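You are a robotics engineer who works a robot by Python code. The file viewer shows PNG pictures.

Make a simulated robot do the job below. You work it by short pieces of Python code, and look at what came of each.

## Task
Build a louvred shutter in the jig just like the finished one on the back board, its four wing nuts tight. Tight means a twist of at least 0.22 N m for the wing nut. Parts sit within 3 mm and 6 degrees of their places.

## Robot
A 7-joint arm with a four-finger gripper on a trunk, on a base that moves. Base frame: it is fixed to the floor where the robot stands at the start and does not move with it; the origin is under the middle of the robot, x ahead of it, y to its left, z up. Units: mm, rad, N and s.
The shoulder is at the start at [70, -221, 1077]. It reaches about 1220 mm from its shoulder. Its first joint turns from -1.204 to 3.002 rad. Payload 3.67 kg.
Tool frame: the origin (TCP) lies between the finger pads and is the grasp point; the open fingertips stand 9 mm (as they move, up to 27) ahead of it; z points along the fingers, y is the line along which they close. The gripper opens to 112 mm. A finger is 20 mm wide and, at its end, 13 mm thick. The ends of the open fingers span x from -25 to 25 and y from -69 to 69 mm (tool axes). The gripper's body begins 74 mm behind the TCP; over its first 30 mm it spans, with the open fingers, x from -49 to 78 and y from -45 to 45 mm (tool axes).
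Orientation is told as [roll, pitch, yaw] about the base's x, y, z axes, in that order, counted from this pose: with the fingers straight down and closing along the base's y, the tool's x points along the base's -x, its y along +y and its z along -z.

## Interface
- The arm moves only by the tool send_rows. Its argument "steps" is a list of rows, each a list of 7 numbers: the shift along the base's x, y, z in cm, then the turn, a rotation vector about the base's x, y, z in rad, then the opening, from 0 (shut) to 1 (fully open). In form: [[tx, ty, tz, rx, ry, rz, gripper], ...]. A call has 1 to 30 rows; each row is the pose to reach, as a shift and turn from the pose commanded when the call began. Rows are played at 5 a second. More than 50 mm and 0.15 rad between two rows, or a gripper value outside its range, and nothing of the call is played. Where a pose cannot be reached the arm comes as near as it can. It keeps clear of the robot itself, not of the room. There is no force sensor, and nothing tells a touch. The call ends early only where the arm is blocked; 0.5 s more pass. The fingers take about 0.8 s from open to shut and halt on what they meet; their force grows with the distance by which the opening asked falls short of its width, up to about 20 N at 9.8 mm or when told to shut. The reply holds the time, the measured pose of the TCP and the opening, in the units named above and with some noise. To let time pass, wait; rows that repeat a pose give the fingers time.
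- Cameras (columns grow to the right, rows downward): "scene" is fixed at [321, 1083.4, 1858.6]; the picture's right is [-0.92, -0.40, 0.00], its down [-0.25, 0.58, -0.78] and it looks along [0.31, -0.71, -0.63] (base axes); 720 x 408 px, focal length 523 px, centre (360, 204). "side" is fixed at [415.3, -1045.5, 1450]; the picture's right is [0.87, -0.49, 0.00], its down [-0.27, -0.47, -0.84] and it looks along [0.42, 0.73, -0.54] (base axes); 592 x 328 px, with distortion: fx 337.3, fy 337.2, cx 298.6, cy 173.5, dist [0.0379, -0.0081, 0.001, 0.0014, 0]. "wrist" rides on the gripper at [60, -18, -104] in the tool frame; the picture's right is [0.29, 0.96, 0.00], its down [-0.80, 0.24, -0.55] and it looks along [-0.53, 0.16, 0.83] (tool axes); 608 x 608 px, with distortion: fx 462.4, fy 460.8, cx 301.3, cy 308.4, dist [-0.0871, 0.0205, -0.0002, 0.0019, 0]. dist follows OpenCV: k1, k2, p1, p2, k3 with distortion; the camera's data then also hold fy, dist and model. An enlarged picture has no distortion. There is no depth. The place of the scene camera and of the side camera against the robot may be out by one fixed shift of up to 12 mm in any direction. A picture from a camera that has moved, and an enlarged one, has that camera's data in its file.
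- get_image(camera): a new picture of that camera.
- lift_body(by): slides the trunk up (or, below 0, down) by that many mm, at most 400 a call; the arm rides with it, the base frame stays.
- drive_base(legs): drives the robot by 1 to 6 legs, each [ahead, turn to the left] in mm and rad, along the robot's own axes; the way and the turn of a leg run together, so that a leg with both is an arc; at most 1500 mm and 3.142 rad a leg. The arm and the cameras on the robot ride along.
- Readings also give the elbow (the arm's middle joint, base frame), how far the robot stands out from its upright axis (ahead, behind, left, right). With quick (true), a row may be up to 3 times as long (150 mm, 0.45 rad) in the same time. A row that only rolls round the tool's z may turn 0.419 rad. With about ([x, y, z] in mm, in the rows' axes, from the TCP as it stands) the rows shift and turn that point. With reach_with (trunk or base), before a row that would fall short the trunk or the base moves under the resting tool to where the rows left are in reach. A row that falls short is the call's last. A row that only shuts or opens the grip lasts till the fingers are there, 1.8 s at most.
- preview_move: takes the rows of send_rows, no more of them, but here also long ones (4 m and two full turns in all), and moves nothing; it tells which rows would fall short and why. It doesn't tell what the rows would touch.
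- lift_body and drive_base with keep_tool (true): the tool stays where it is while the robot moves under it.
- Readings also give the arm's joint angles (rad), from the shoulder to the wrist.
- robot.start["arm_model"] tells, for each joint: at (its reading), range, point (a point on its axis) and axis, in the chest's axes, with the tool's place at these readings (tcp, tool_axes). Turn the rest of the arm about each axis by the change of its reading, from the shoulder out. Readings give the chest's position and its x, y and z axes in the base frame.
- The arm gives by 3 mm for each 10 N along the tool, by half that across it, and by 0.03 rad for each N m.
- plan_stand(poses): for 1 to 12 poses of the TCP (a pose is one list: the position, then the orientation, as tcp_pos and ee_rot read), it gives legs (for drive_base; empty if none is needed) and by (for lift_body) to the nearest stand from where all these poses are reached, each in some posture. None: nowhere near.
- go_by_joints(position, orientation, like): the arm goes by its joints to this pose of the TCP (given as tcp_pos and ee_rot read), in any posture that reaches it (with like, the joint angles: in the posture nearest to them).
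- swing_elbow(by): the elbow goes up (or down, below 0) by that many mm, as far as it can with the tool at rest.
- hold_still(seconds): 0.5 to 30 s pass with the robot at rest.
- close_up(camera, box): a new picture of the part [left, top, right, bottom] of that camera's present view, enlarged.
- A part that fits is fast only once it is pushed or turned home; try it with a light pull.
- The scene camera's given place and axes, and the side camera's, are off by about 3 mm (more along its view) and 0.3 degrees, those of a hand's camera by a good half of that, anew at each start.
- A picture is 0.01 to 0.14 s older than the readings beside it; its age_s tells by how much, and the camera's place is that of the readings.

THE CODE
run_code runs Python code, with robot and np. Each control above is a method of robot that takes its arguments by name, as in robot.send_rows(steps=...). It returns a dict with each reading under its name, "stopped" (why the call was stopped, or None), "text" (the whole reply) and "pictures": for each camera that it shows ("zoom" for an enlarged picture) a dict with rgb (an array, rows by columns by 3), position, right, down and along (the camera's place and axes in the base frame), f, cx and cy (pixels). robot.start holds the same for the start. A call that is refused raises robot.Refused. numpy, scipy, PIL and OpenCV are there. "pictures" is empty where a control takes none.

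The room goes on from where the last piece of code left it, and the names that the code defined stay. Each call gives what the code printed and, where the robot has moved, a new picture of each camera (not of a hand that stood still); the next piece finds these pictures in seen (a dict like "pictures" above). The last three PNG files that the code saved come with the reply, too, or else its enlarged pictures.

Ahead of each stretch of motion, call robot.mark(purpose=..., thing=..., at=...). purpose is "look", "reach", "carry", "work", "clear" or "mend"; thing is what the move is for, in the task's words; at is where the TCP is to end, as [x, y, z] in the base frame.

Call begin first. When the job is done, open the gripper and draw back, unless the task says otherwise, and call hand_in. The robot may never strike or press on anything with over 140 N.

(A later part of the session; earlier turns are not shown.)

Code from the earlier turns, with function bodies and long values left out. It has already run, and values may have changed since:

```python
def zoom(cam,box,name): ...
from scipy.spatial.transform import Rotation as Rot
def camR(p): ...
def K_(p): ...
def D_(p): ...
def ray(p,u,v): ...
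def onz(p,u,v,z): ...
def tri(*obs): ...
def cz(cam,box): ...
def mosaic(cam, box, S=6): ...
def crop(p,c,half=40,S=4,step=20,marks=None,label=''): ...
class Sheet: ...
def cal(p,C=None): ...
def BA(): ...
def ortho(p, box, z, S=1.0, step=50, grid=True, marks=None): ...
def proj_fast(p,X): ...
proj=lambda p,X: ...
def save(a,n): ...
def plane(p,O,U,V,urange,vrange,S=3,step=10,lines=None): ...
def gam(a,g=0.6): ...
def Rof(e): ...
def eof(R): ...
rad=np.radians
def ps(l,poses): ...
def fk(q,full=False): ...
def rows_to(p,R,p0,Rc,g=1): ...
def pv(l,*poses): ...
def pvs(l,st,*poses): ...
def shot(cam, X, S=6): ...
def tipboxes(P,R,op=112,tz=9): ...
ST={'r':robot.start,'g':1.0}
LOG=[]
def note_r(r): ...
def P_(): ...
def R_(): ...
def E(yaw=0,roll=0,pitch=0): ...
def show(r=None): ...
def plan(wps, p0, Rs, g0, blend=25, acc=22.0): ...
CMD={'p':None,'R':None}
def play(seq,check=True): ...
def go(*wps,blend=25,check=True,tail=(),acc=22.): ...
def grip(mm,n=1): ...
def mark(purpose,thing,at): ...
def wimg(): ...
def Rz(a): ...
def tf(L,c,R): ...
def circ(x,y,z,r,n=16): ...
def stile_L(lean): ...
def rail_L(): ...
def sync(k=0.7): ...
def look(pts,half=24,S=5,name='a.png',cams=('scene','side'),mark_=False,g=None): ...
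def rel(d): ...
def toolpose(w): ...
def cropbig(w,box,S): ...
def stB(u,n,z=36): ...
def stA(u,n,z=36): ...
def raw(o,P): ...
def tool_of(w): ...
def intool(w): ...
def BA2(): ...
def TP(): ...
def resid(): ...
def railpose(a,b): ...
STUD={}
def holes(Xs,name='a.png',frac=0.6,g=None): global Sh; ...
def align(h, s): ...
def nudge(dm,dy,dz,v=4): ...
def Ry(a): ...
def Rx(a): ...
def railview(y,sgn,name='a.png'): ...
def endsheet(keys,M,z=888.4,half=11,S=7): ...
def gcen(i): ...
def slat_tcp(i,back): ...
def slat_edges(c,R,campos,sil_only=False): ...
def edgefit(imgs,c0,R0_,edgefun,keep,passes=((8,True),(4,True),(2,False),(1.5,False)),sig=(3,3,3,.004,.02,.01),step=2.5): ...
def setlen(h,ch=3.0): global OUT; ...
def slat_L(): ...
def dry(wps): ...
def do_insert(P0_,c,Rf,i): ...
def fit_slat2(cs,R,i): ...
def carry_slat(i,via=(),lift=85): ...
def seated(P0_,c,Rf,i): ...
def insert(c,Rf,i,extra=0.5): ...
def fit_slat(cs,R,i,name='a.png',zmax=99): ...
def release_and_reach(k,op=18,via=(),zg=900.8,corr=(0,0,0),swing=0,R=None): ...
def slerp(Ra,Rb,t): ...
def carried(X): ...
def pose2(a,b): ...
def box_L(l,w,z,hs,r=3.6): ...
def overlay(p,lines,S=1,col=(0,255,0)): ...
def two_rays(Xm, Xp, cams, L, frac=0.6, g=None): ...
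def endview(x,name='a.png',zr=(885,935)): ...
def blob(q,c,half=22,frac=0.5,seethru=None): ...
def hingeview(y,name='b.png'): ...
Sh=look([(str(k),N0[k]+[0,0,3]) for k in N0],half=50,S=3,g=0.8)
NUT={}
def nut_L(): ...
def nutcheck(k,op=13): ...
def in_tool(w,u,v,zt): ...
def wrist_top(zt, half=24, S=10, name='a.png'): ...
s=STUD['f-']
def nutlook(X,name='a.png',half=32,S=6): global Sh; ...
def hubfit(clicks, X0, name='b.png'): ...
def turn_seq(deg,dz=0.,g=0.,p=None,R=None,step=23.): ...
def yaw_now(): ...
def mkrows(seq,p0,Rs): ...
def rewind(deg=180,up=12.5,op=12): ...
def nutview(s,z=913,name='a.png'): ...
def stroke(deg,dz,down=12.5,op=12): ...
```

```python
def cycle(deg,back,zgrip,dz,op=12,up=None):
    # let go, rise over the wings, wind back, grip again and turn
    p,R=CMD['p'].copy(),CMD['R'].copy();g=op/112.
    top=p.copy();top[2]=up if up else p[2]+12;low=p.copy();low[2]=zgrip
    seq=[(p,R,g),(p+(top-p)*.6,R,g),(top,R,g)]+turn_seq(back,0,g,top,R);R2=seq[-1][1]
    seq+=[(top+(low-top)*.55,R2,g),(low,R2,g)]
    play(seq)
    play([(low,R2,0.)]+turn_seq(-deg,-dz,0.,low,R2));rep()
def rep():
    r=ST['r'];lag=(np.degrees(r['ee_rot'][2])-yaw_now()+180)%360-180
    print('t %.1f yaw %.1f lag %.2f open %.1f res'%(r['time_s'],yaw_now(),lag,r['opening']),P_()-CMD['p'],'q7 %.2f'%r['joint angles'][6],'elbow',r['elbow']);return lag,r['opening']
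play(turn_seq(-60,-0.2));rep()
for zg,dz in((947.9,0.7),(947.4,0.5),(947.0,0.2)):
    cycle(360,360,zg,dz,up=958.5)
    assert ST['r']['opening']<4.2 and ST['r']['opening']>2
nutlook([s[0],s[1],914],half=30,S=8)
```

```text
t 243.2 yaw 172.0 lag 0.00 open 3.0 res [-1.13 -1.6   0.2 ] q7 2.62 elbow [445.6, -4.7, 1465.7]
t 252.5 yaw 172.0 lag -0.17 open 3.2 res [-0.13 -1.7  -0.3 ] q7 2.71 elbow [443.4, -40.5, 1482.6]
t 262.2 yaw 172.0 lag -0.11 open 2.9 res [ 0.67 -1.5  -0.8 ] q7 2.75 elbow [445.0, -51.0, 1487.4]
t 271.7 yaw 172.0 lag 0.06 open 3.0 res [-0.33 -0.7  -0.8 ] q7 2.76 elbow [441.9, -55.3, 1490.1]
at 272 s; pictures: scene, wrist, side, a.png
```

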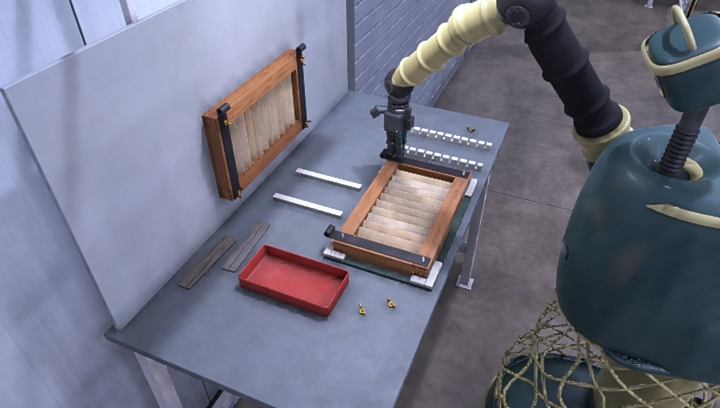

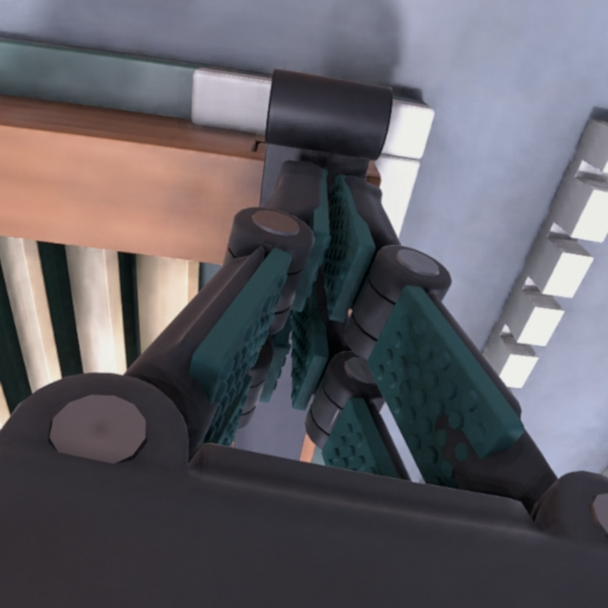

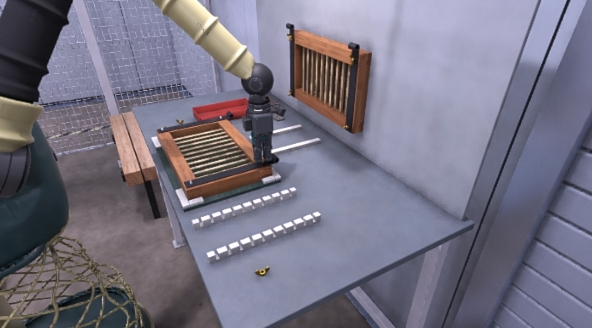

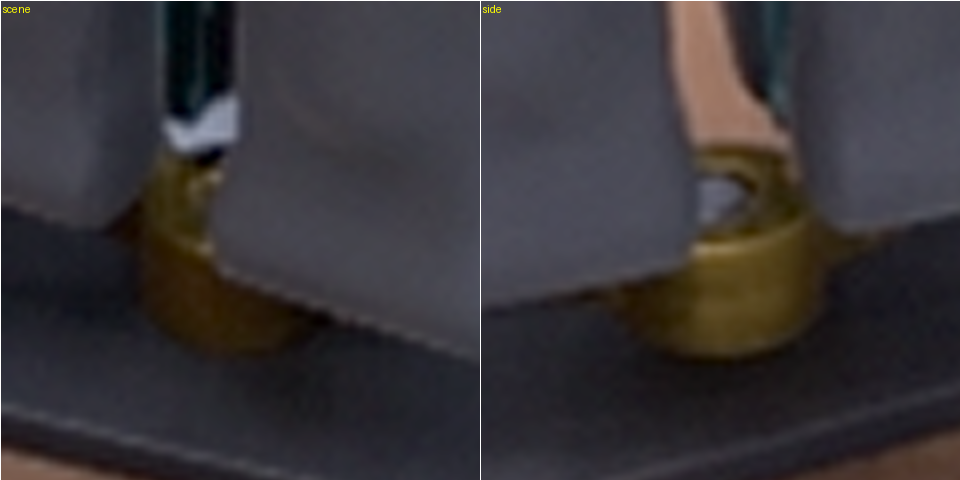

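```python
hb2=hubfit([(139,280,'l'),(180,342,'b'),(230,358,'b'),(280,350,'b'),(828,270,'r'),(660,345,'b'),(722,359,'b'),(785,343,'b')],[s[0],s[1],910])
```

```text
hub bottom [ 765.03 -215.55  908.77] res px [-0.03 -0.42  0.32  0.25  0.5   0.21  0.13 -0.48]
at 272 s; pictures: none, as the robot has not moved
```

```python
def regrip(back,zgrip,up,op=12):
    p,R=CMD['p'].copy(),CMD['R'].copy();g=op/112.
    top=p.copy();top[2]=up;low=p.copy();low[2]=zgrip
    seq=[(p,R,g),(p+(top-p)*.6,R,g),(top,R,g)]+turn_seq(back,0,g,top,R);R2=seq[-1][1]
    play(seq+[(top+(low-top)*.55,R2,g),(low,R2,g),(low,R2,0.)]);rep()
def feel(maxdeg,step=20):
    done=0
    while done<maxdeg-1e-6:
        d=min(step,maxdeg-done);play([(CMD['p'],Rz(-d)@CMD['R'],0.)]);done+=d
        lag,op=rep()
        if op>3.9 or lag>0.62: return True
    return False
regrip(360,947.0,958)
print(feel(360,22.5))
```

```text
t 277.2 yaw 172.0 lag 0.12 open 3.0 res [ 0.67 -0.8  -0.8 ] q7 -2.11 elbow [447.3, -549.0, 1316.2]
t 277.8 yaw 149.5 lag -0.02 open 3.0 res [ 0.77 -0.5  -0.9 ] q7 -1.73 elbow [448.7, -543.2, 1331.9]
t 278.6 yaw 127.0 lag -0.20 open 3.0 res [ 1.07 -0.5  -0.9 ] q7 -1.36 elbow [448.1, -528.8, 1350.5]
t 279.1 yaw 104.5 lag 0.18 open 3.0 res [ 1.07  0.1  -1.4 ] q7 -1.00 elbow [445.7, -514.1, 1369.1]
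t 279.8 yaw 82.0 lag 0.16 open 3.0 res [ 0.57 -0.3  -1.  ] q7 -0.64 elbow [443.8, -500.7, 1389.0]
t 280.8 yaw 59.5 lag 0.14 open 3.0 res [ 0.87  0.1  -1.6 ] q7 -0.29 elbow [441.6, -475.0, 1411.9]
t 282.0 yaw 37.0 lag -0.04 open 3.0 res [ 0.77 -0.1  -1.6 ] q7 0.05 elbow [436.4, -449.1, 1431.4]
t 282.5 yaw 14.5 lag 0.17 open 3.0 res [ 0.67  0.1  -1.7 ] q7 0.37 elbow [439.2, -414.5, 1458.1]
t 283.3 yaw -8.0 lag -0.02 open 3.0 res [ 0.57 -0.4  -1.7 ] q7 0.67 elbow [436.2, -382.4, 1476.1]
t 283.8 yaw -30.5 lag -0.04 open 3.0 res [ 0.57 -0.4  -1.6 ] q7 0.96 elbow [432.9, -338.1, 1495.0]
t 284.5 yaw -53.0 lag -0.11 open 3.0 res [ 0.57 -1.2  -0.9 ] q7 1.24 elbow [432.4, -311.2, 1504.2]
t 285.1 yaw -75.5 lag -0.25 open 3.0 res [ 0.27 -1.3  -0.9 ] q7 1.49 elbow [433.9, -263.8, 1512.9]
t 285.8 yaw -98.0 lag -0.49 open 3.0 res [ 0.27 -1.1  -1.1 ] q7 1.75 elbow [433.5, -227.3, 1519.1]
t 286.4 yaw -120.5 lag -0.45 open 3.0 res [ 0.37 -0.9  -1.4 ] q7 2.01 elbow [433.2, -185.5, 1518.6]
t 287.1 yaw -143.0 lag -0.24 open 3.0 res [ 0.17 -0.7  -1.1 ] q7 2.27 elbow [435.7, -147.7, 1514.3]
t 287.8 yaw -165.5 lag -0.43 open 3.0 res [-0.83 -1.4  -0.7 ] q7 2.52 elbow [435.3, -103.8, 1501.7]
t 288.5 yaw 172.0 lag -0.23 open 3.0 res [-0.63 -1.3  -0.8 ] q7 2.80 elbow [440.8, -69.6, 1496.0]
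False
at 288 s; pictures: scene, wrist, side
```

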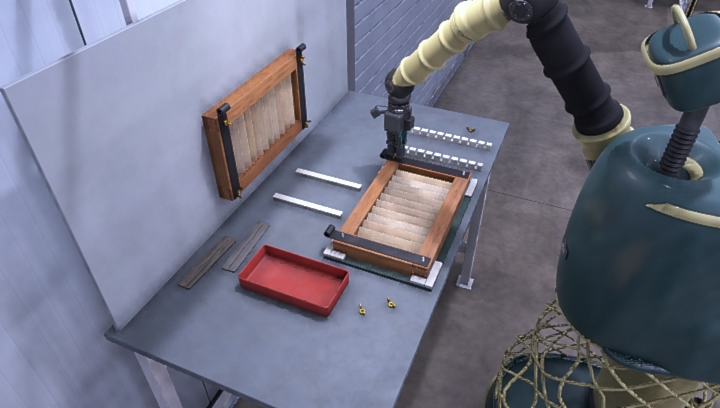

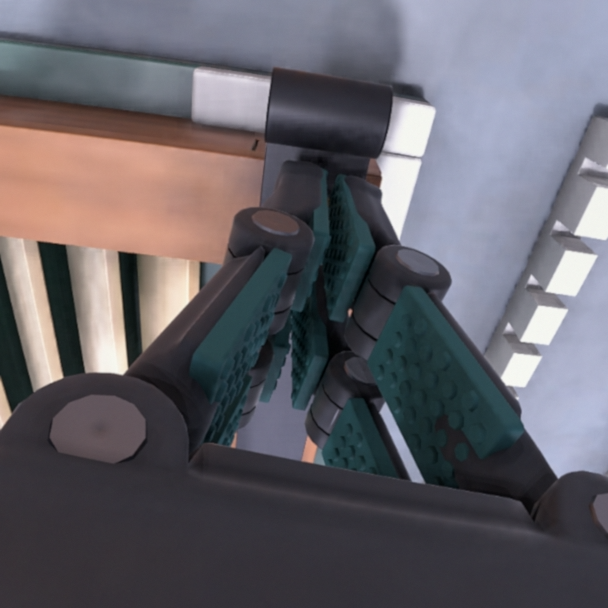

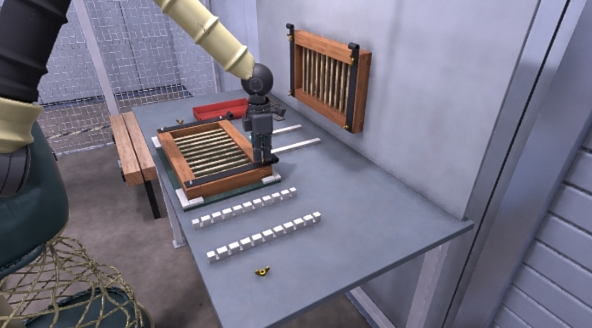

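```python
nutlook([s[0],s[1],914],half=30,S=8)
hingeview(-215.6)
```

```text
at 288 s; pictures: a.png, b.png
```

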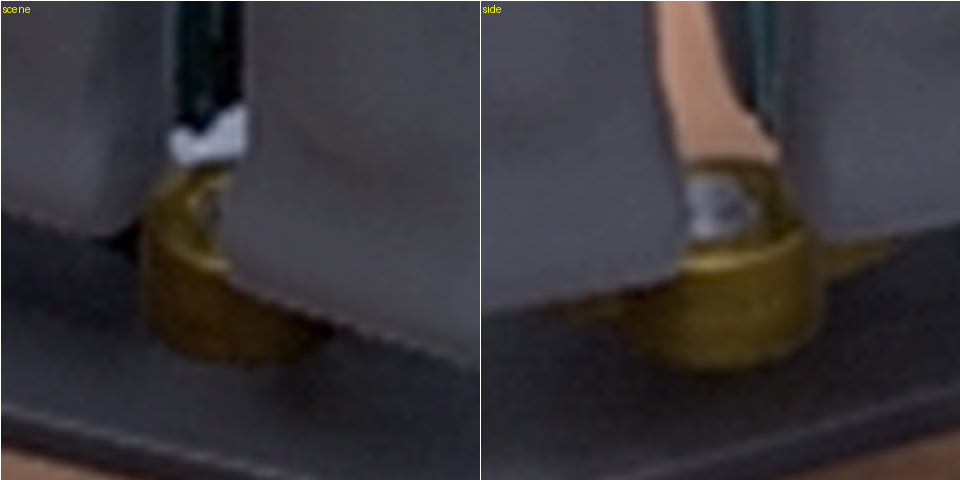

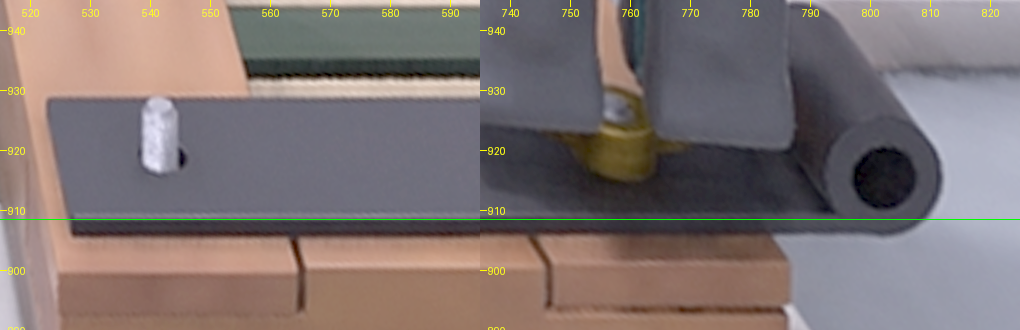

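```python
regrip(180,947.0,958)
print(feel(180,22.5))
nutlook([s[0],s[1],914],half=30,S=8)
```

```text
t 292.9 yaw -8.0 lag 0.09 open 3.0 res [-0.53 -1.2   1.2 ] q7 0.68 elbow [433.8, -385.7, 1477.9]
t 293.6 yaw -30.5 lag 0.31 open 3.0 res [-0.33 -1.1   1.2 ] q7 0.96 elbow [433.8, -348.6, 1491.0]
t 294.4 yaw -53.0 lag 0.29 open 3.0 res [ 0.07 -0.5  -0.2 ] q7 1.23 elbow [432.6, -304.9, 1506.2]
t 295.1 yaw -75.5 lag 0.21 open 3.6 res [ 0.47 -0.3  -0.3 ] q7 1.48 elbow [433.9, -268.5, 1512.2]
t 295.7 yaw -98.0 lag 0.31 open 3.6 res [ 0.27 -1.1   1.  ] q7 1.74 elbow [433.4, -229.5, 1517.9]
t 296.2 yaw -120.5 lag 0.35 open 3.6 res [ 0.57 -1.2   1.  ] q7 1.99 elbow [434.8, -186.8, 1518.7]
t 296.8 yaw -143.0 lag 0.73 open 3.6 res [ 0.47 -1.4   0.9 ] q7 2.25 elbow [436.6, -147.3, 1516.8]
True
at 297 s; pictures: scene, wrist, side, a.png
```

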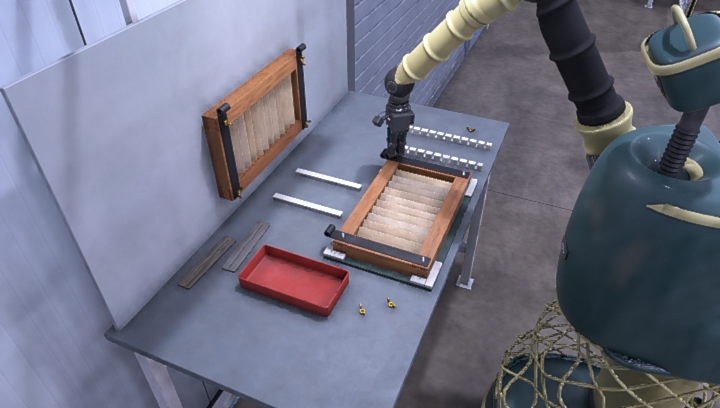

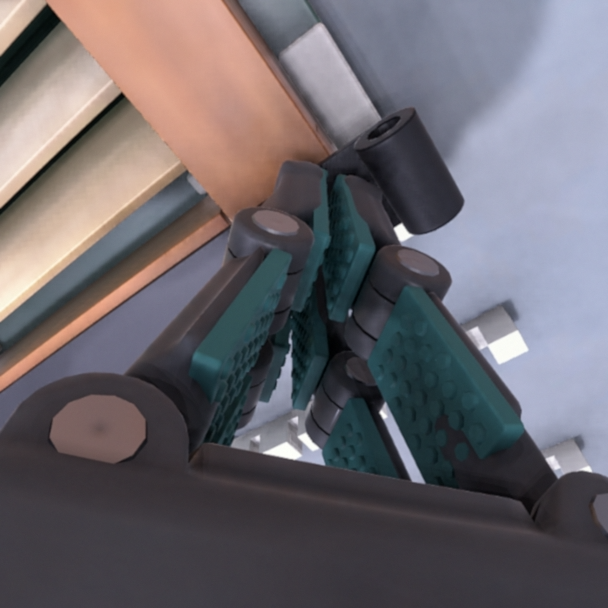

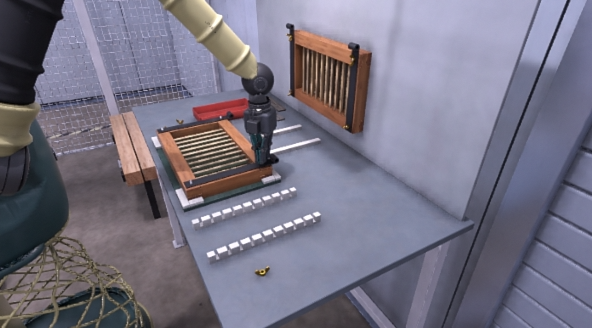

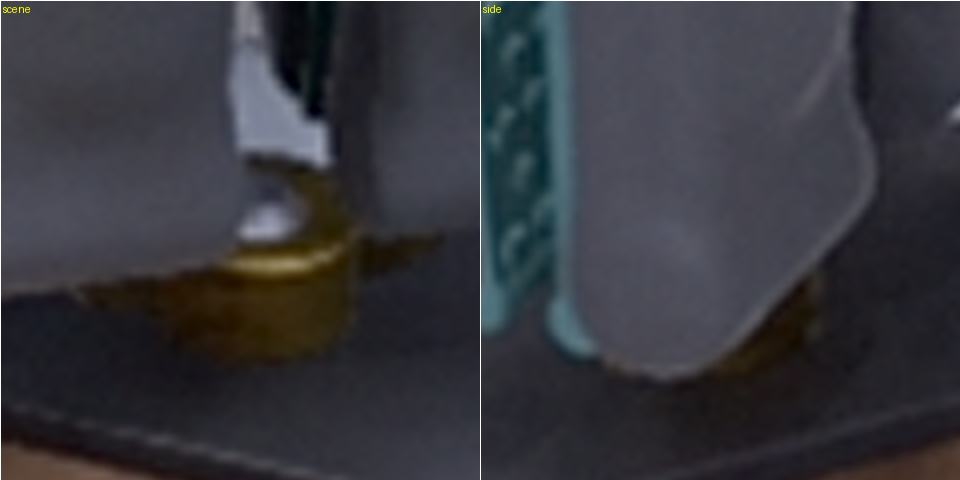

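```python
for i in range(4):
    play([(CMD['p'],Rz(-11)@CMD['R'],0.)]);lag,op=rep();print('   picture lag %.2f'%((np.degrees(eof(TP()[1])[2])-yaw_now()+180)%360-180))
    if op>4.3 or lag>1.1: break
nutlook([s[0],s[1],914],half=30,S=8)
```

```text
t 297.3 yaw -154.0 lag 0.39 open 3.6 res [ 0.37 -1.5   0.9 ] q7 2.38 elbow [437.5, -126.8, 1514.6]
   picture lag 0.52
t 297.8 yaw -165.0 lag 0.45 open 3.6 res [ 0.17 -2.1   0.1 ] q7 2.51 elbow [439.0, -109.3, 1507.5]
   picture lag 0.33
t 298.3 yaw -176.0 lag 0.73 open 3.6 res [ 0.27 -2.3   0.1 ] q7 2.63 elbow [437.7, -91.1, 1504.3]
   picture lag 0.68
t 298.8 yaw 173.0 lag 0.49 open 3.6 res [ 0.17 -2.4   0.1 ] q7 2.77 elbow [444.1, -69.8, 1496.9]
   picture lag 0.52
at 299 s; pictures: scene, wrist, side, a.png
```

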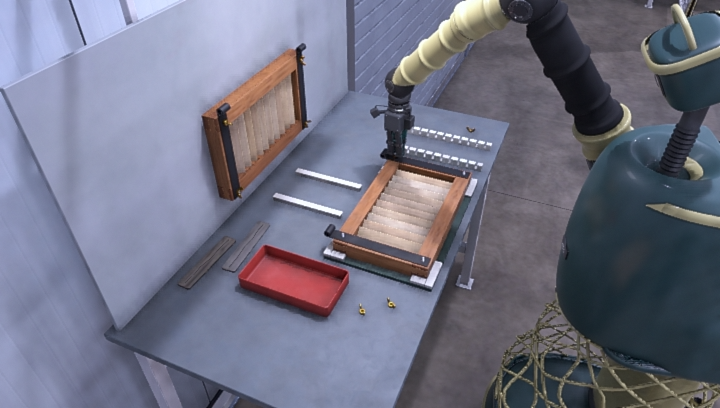

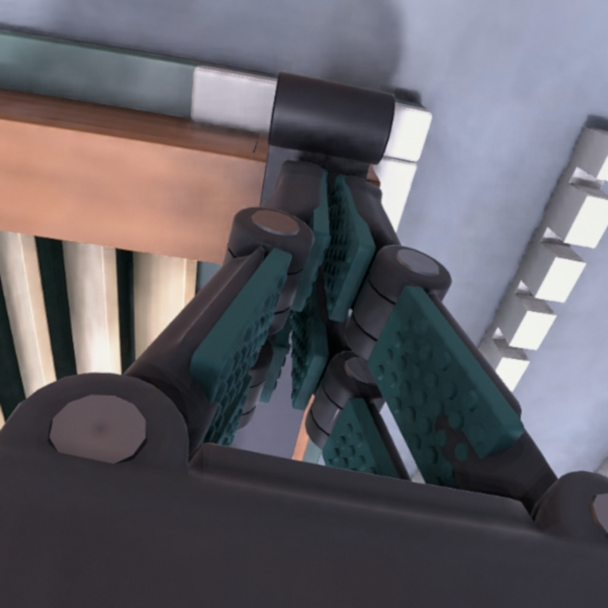

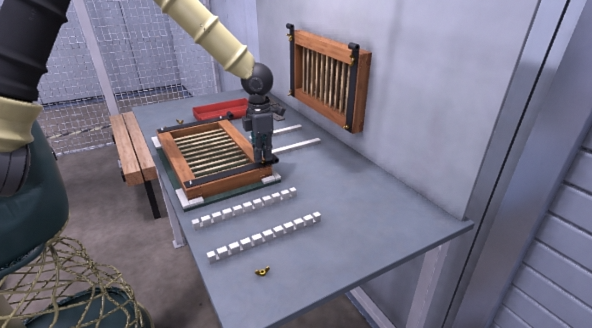

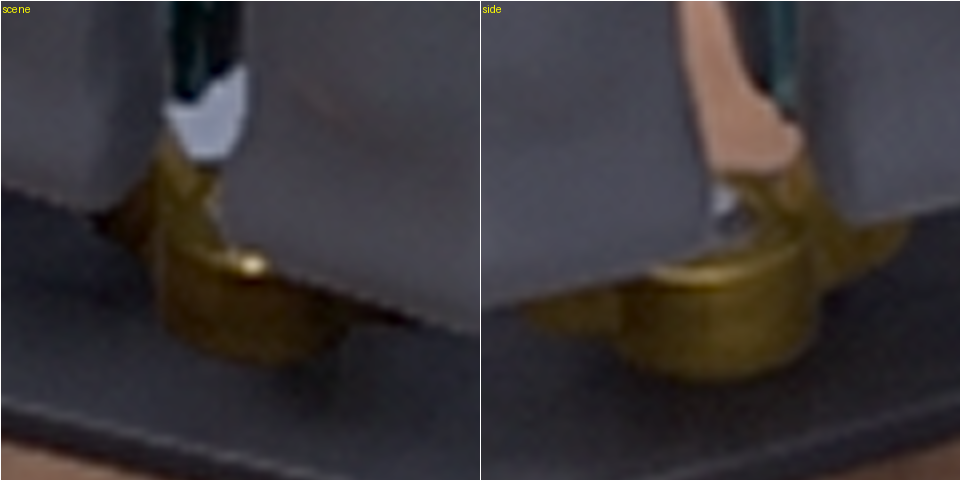

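```python
def feel(maxdeg,step=20,opmax=4.4,lagmax=1.15):
    done=0
    while done<maxdeg-1e-6:
        d=min(step,maxdeg-done);play([(CMD['p'],Rz(-d)@CMD['R'],0.)]);done+=d
        lag,op=rep()
        if op>opmax or lag>lagmax: return True
    return False
regrip(180,946.0,957)
print(feel(180,20))
nutlook([s[0],s[1],914],half=40,S=6)
```

```text
t 302.7 yaw -7.0 lag 0.01 open 2.8 res [-0.33 -1.3   1.4 ] q7 0.66 elbow [435.3, -386.9, 1473.4]
t 303.3 yaw -27.0 lag 0.70 open 3.6 res [-0.43 -1.2   1.4 ] q7 0.91 elbow [433.3, -355.4, 1490.4]
t 304.0 yaw -47.0 lag 0.30 open 3.6 res [-0.33 -1.2   1.4 ] q7 1.16 elbow [434.0, -316.8, 1501.1]
t 304.7 yaw -67.0 lag 0.77 open 9.7 res [-0.53 -1.    1.9 ] q7 1.39 elbow [433.5, -282.0, 1510.4]
True
at 305 s; pictures: scene, wrist, side, a.png
```

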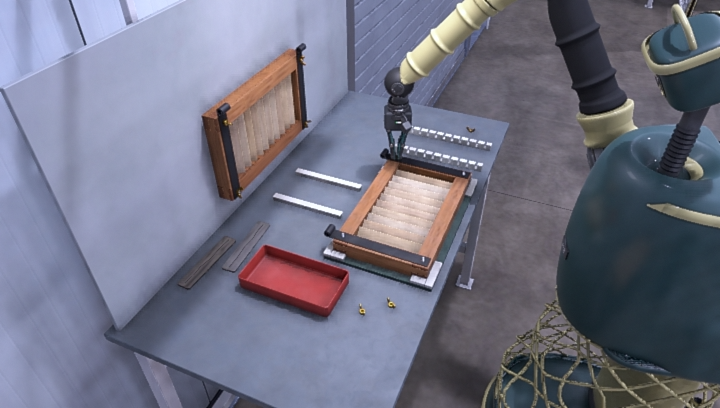

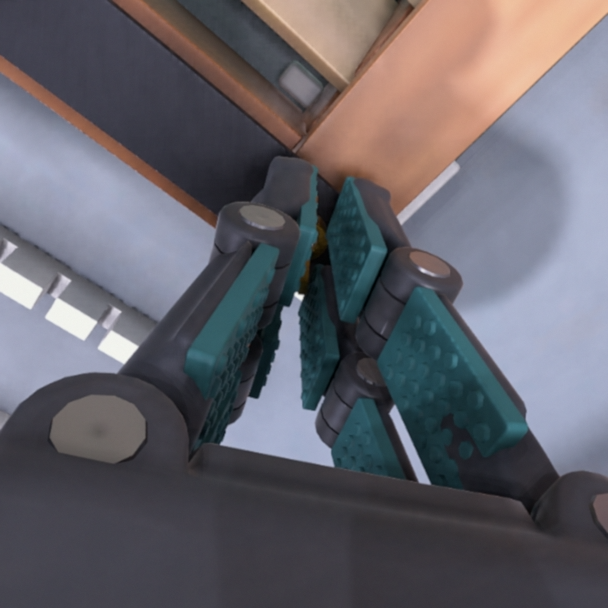

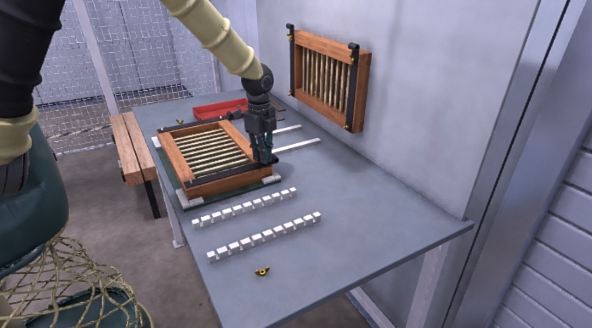

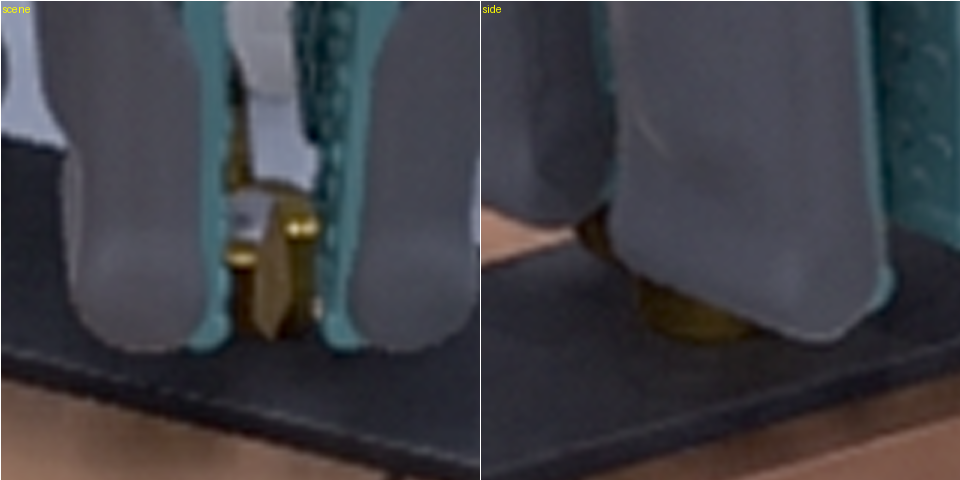

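```python
mark('clear','wing nut',rel([0,0,30]));grip(16)
c_,an=NUT[1];an+=180
mark('reach','wing nut',[c_[0],c_[1],884.3])
go((rel([0,0,32]),None,16,18),([690,-380,975],E(50),14),([c_[0],c_[1],960],E(an),13),([c_[0],c_[1],903],None,13,20),blend=22)
resid()
wrist_top([903-856.8,903-865.7],S=10)
nutlook([s[0],s[1],914],half=45,S=4,name='b.png')
```

```text
t 305.2 tcp [763.9, -216.0, 947.5] rpy [ -0.29   0.17 -66.75] open 16.3 q [ 2.7   0.29 -0.14  1.97 -0.31 -0.71  1.4 ] elbow [433.5, -282.0, 1510.4]  
Traceback (most recent call last):
  File "code117", line 5, in <module>
    go((rel([0,0,32]),None,16,18),([690,-380,975],E(50),14),([c_[0],c_[1],960],E(an),13),([c_[0],c_[1],903],None,13,20),blend=22)
    ~~^^^^^^^^^^^^^^^^^^^^^^^^^^^^^^^^^^^^^^^^^^^^^^^^^^^^^^^^^^^^^^^^^^^^^^^^^^^^^^^^^^^^^^^^^^^^^^^^^^^^^^^^^^^^^^^^^^^^^^^^^^^
  File "code25", line 59, in go
    r=play(seq,check);show();return r
  File "code25", line 47, in play
    if 'every row is in reach' not in t: raise Exception('PREVIEW '+t)
                                         ^^^^^^^^^^^^^^^^^^^^^^^^^^^^^
Exception: PREVIEW would fall short: row 16, 17, 18, 19 (row 16: joint 1, 7 at its end (1 is at the shoulder); short by 17.0 mm and 0.192 rad; another posture of the arm reaches the last pose; with reach_with the robot looks for a place from which the rows are in reach)
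at 305 s; pictures: scene, wrist, side
```

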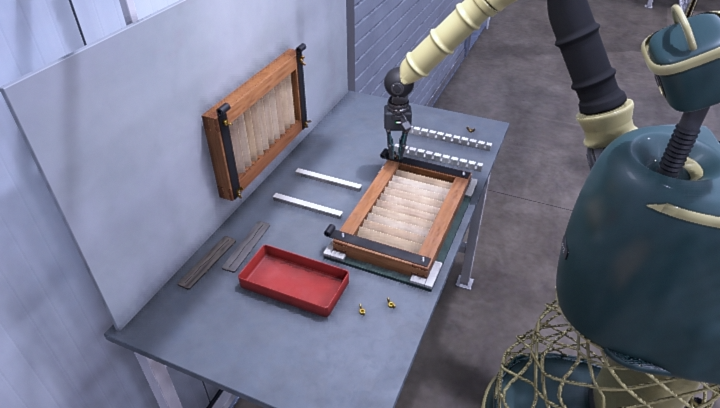

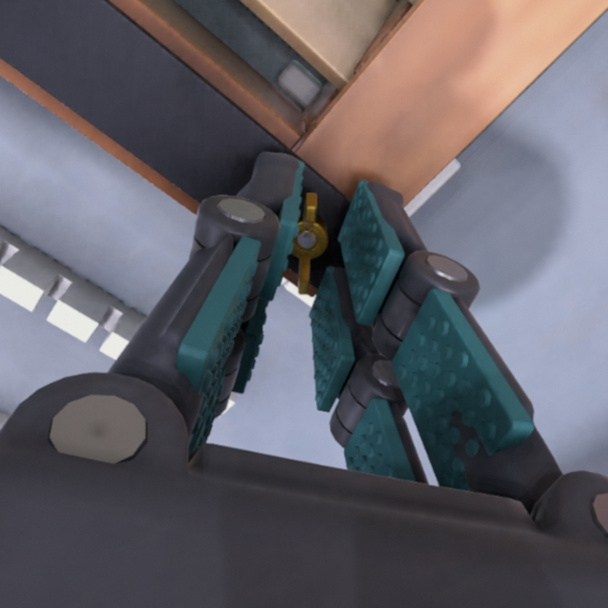

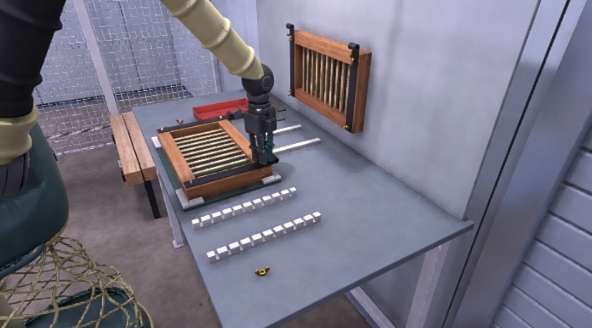

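```python
def pvq(l,wps,shift=(0,0,0)):
    # coarse preview; waypoints are (pos,yaw unwrapped); shift emulates another stand
    y0=yaw_now();rows=[]
    for p,yw in wps: rows.append([float(a) for a in list((np.array(p)+shift-CMD['p'])/10)+[0,0,rad(yw-y0),0.1]])
    try: print(l,'|',robot.preview_move(steps=rows)['text'][:330])
    except robot.Refused as e: print(l,'REF',e)
sn=STUD['n-'][:2].tolist()
for sh in((0,0,0),(70,18,0)):
  for y1 in(172,120):
    pvq('%s %d'%(sh,y1),[([764,-215,980],-67),([601,-560,960],-5.7),([601,-560,884],-5.7),([601,-560,975],-5.7),(sn+[978],y1),(sn+[950],y1),(sn+[950],y1-90),(sn+[950],y1-180),(sn+[950],y1-270),(sn+[950],y1-315),(sn+[950],y1-360)],sh)
```

```text
(0, 0, 0) 172 | would fall short: row 5, 6 (row 5: joint 1, 7 at its end (1 is at the shoulder); short by 42.0 mm and 0.384 rad; another posture of the arm reaches the last pose; with reach_with the robot looks for a place from which the rows are in reach)
(0, 0, 0) 120 | would fall short: row 11 (row 11: the arm would meet the robot's body; short by 0.0 mm and 0.419 rad; another posture of the arm reaches the last pose; with reach_with the robot looks for a place from which the rows are in reach)
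(70, 18, 0) 172 | every row is in reach
(70, 18, 0) 120 | would fall short: row 11 (row 11: the arm would meet the robot's body; short by 0.0 mm and 0.524 rad; another posture of the arm reaches the last pose; with reach_with the robot looks for a place from which the rows are in reach)
at 305 s; pictures: scene, wrist, side
```

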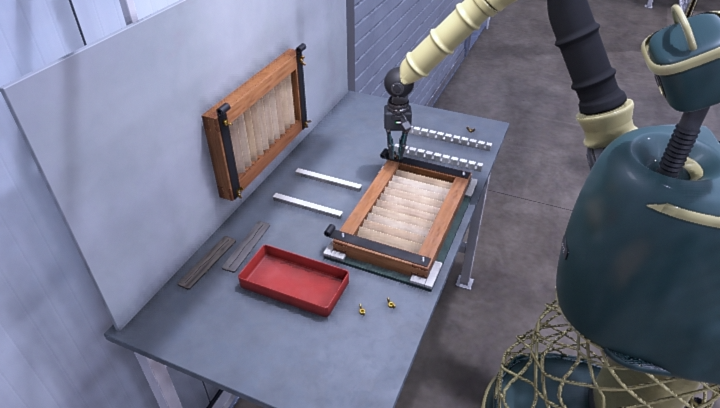

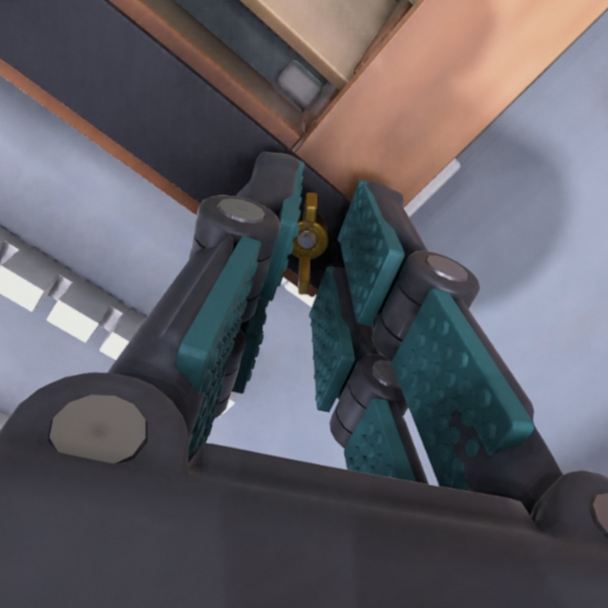

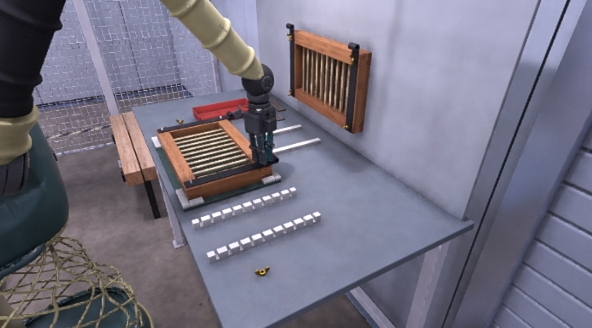

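```python
sf=STUD['f+'][:2].tolist();sp=STUD['n+'][:2].tolist()
for b in(90,):
    sh=b*np.array([np.cos(.247),np.sin(.247),0])
    pvq('n-',[([764,-215,980],-67),([601,-560,960],-5.7),([601,-560,884],-5.7),([601,-560,975],-5.7),(sn+[978],172),(sn+[950],172),(sn+[950],-8),(sn+[950],-188)],sh)
    for y1 in(180,210):
        pvq('f+ %d'%y1,[(sn+[980],-60),([637,349,970],133.6),([637,349,884],133.6),([637,349,975],133.6),(sf+[978],y1),(sf+[950],y1),(sf+[950],y1-180),(sf+[950],y1-315),(sf+[950],y1-360)],sh)
        pvq('n+ %d'%y1,[(sf+[980],-60),([581,302,970],146),([581,302,884],146),([581,302,975],146),(sp+[978],y1),(sp+[950],y1),(sp+[950],y1-180),(sp+[950],y1-315),(sp+[950],y1-360)],sh)
```

```text
n- | every row is in reach
f+ 180 | would fall short: row 9 (row 9: the arm would meet the robot's body; short by 0.0 mm and 0.524 rad; another posture of the arm reaches the last pose; with reach_with the robot looks for a place from which the rows are in reach)
n+ 180 | would fall short: row 9 (row 9: the arm would meet the robot's body; short by 1.0 mm and 0.768 rad; another posture of the arm reaches the last pose; with reach_with the robot looks for a place from which the rows are in reach)
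f+ 210 | every row is in reach
n+ 210 | would fall short: row 9 (row 9: the arm would meet the robot's body; short by 0.0 mm and 0.262 rad; another posture of the arm reaches the last pose; with reach_with the robot looks for a place from which the rows are in reach)
at 305 s; pictures: scene, wrist, side
```

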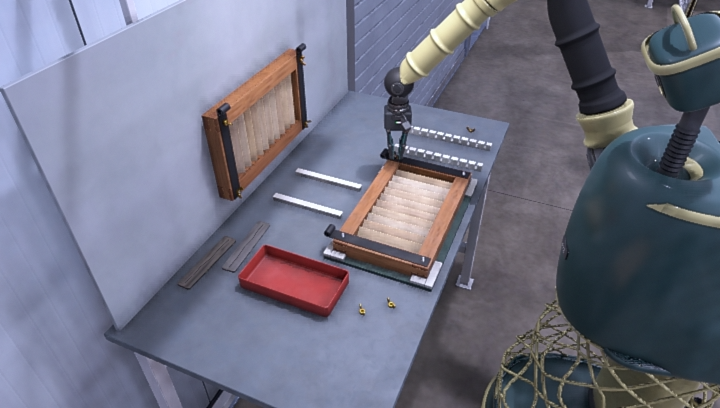

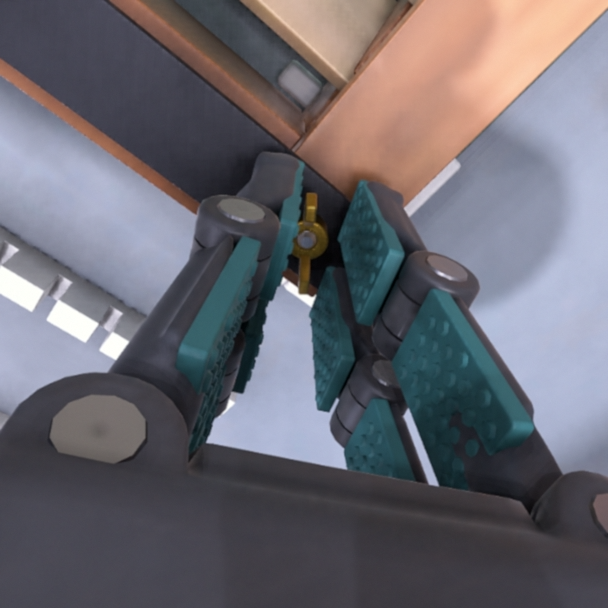

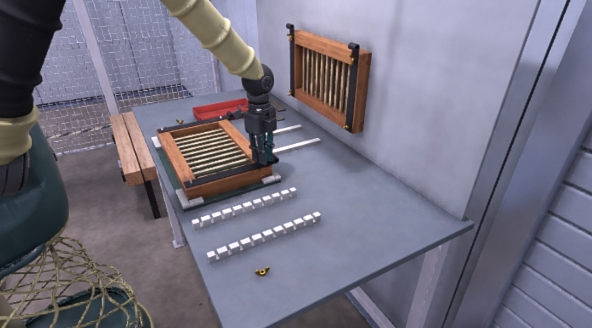

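```python
go((rel([0,0,38]),None,14,18))
b0=np.mean([l['robot x, y, heading'] for l in LOG[-12:]],axis=0)
c_,an=NUT[1]
mark('reach','wing nut',[c_[0],c_[1],884.3])
r=note_r(robot.drive_base(legs=[[-90,0]]));b1=np.array(r['robot x, y, heading']);print(b0,b1,r['stopped']);show()
dth=np.degrees(b1[2]-b0[2])
CMD['p']=np.r_[b1[:2],0]+Rz(dth)@(CMD['p']-np.r_[b0[:2],0]);CMD['R']=Rz(dth)@CMD['R'];print(CMD['p'],yaw_now())
go(([c_[0],c_[1]+0.7,962],E(an),13),([c_[0],c_[1]+0.7,903],None,13,20),blend=25)
resid()
wrist_top([903-856.8,903-865.7],S=10)
nutlook([s[0],s[1],914],half=45,S=4,name='b.png')
```

```text
t 306.4 tcp [763.3, -216.0, 984.2] rpy [ -0.34   0.17 -66.98] open 14.4 q [ 2.76  0.29 -0.14  1.96 -0.3  -0.78  1.4 ] elbow [410.7, -287.3, 1522.9]  
[36.93  5.2   0.25] [-52.8  -18.7    0.25] None
t 308.1 tcp [674.3, -238.0, 985.0] rpy [ -0.34   0.17 -66.86] open 14.4 q [ 2.76  0.29 -0.14  1.96 -0.3  -0.78  1.4 ] elbow [321.1, -311.7, 1523.0]  
[ 675.55 -235.08  984.  ] -66.72307039902003
t 311.1 tcp [601.5, -562.7, 902.5] rpy [-0.4   0.46 -6.07] open 13.1 q [ 2.82  0.53 -0.67  1.91 -0.31 -0.67 -0.21] elbow [299.7, -448.7, 1479.6]  
cam-tool [ 601.33 -563.86  902.06] [-0.28  0.55 -6.02] res [-0.17 -4.5  -0.94] [-0.22  0.57 -0.34]
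at 311 s; pictures: scene, wrist, side, a.png, b.png
```

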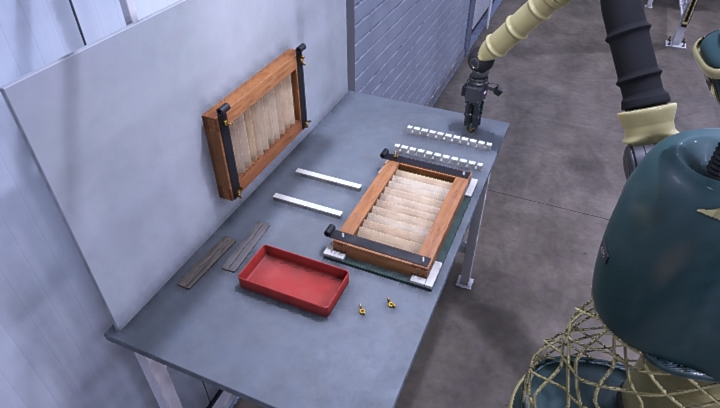

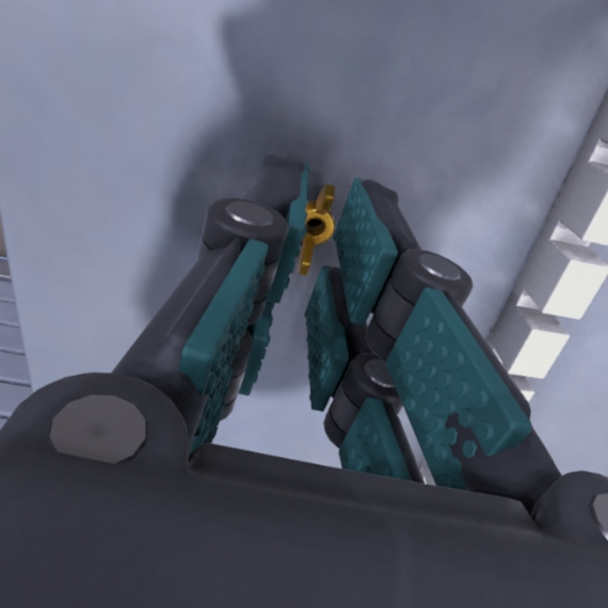

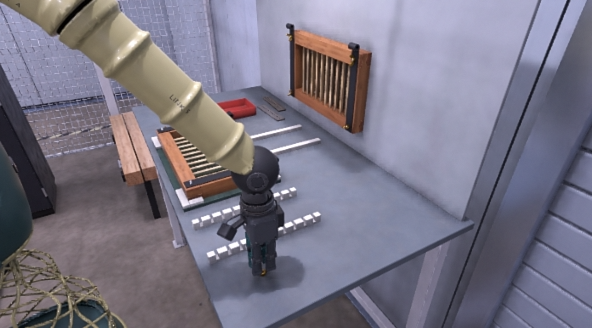

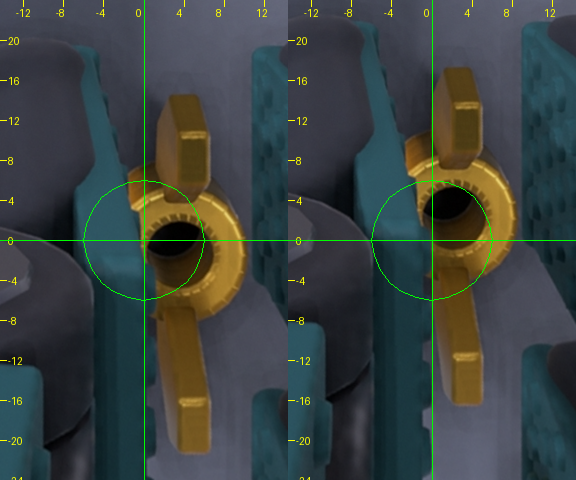

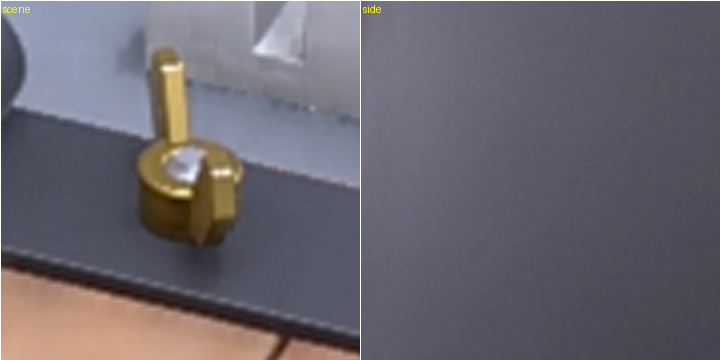

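```python
CMD['p']=CMD['p']+[0,-3.2,-0.5];CMD['R']=Rot.from_rotvec(rad([-0.25,0.35,-0.2])).as_matrix()@CMD['R']
def pick_nut(off,an):
    pn=CMD['p']+CMD['R']@[off[0],off[1],46.]
    go(([pn[0],pn[1],895],E(an),None,8),([pn[0],pn[1],884.2],None,None,8),blend=3,tail=[0])
pick_nut((-1.7,3.4),an)
s=STUD['n-']
mark('carry','wing nut',[s[0],s[1],951])
go((rel([0,0,75]),None,None,28),([570,-380,978],E(85)),([s[0],s[1]+0.5,978],E(172)),([s[0],s[1]+0.5,957.5],None,None,12),blend=25)
resid()
nutlook(s+[0,0,3],half=30,S=8)
```

```text
t 312.5 tcp [603.1, -560.9, 883.5] rpy [ 0.    0.17 -5.67] open 3.4 q [ 2.8   0.55 -0.66  1.92 -0.32 -0.63 -0.21] elbow [312.7, -453.8, 1474.7]  
t 318.8 tcp [544.3, -215.3, 959.9] rpy [ -0.17  -0.06 171.89] open 3.4 q [ 2.91  0.42 -0.06  2.28 -0.63 -0.69 -2.39] elbow [261.8, -383.7, 1531.3]  
cam-tool [ 546.07 -215.89  959.96] [ -0.17  -0.11 171.8 ] res [ 1.91 -0.71  2.46] [ 0.19  0.09 -0.2 ]
at 319 s; pictures: scene, wrist, side, a.png
```

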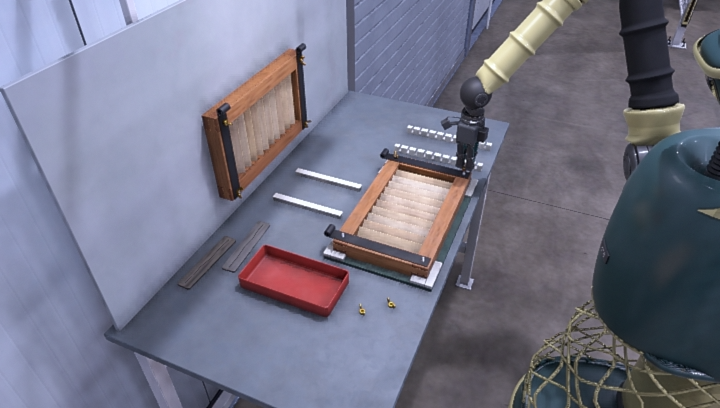

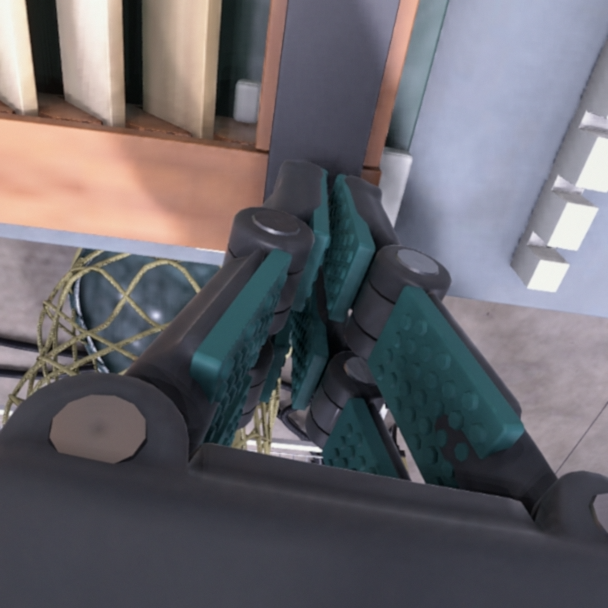

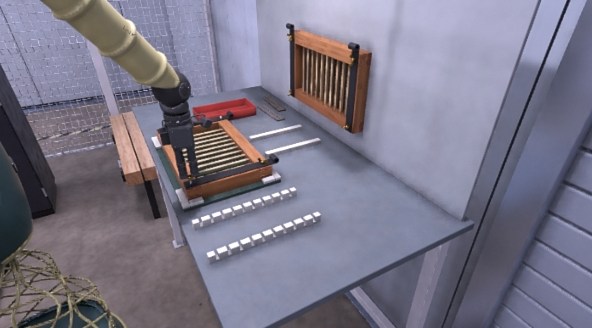

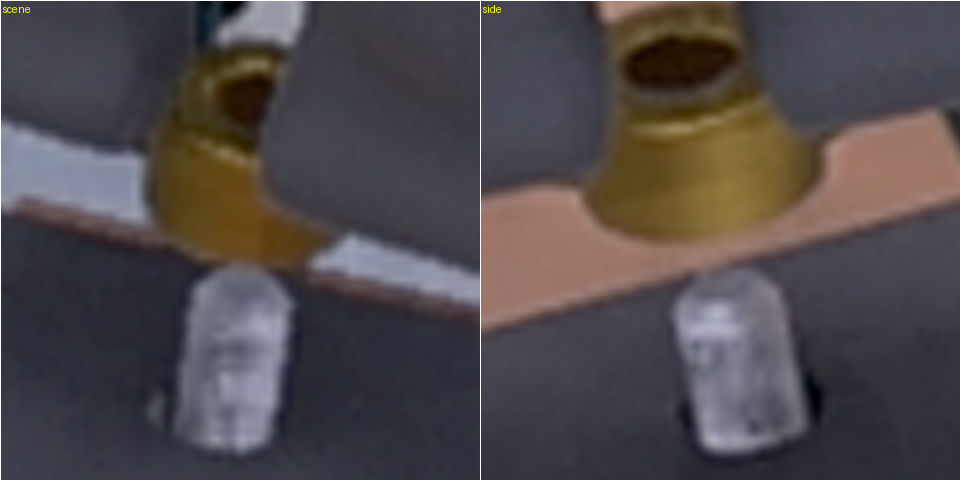

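```python
st,e=tri(Sh(241,283),Sh(727,288));print(st,e,s)
hb=hubfit([(148,190,'l'),(180,247,'b'),(240,265,'b'),(300,262,'b'),(333,245,'b'),(590,205,'b'),(620,228,'b'),(690,242,'b'),(760,228,'b'),(805,200,'b'),(826,160,'r')],s+[0,0,5]);d_=st-hb;print(d_)
if np.hypot(*d_[:2])<1.5:
    go((rel([d_[0]*.6,d_[1]*.6,d_[2]+1.5]),None,None,2.5),(rel([d_[0]*.6,d_[1]*.6,d_[2]-2.5]),None,None,2),blend=.5);resid()
    nutlook(s+[0,0,-1],half=30,S=8)
```

```text
[ 543.83 -215.93  917.67] [0.1, 0.1] [ 544.16 -215.68  917.85]
hub bottom [ 544.16 -214.71  923.87] res px [ 0.08 -0.1  -0.17  0.2   0.66  1.3  -0.32 -0.2   0.07  0.37  1.5 ]
[-0.33 -1.22 -6.19]
t 320.3 tcp [543.2, -216.0, 948.5] rpy [ -0.17  -0.06 171.89] open 3.4 q [ 2.89  0.41 -0.06  2.29 -0.65 -0.67 -2.39] elbow [269.9, -380.9, 1526.8]  
cam-tool [ 545.55 -217.22  948.94] [ -0.13  -0.17 171.77] res [ 1.59 -1.31  0.13] [ 0.16  0.15 -0.23]
at 320 s; pictures: scene, wrist, side, a.png
```

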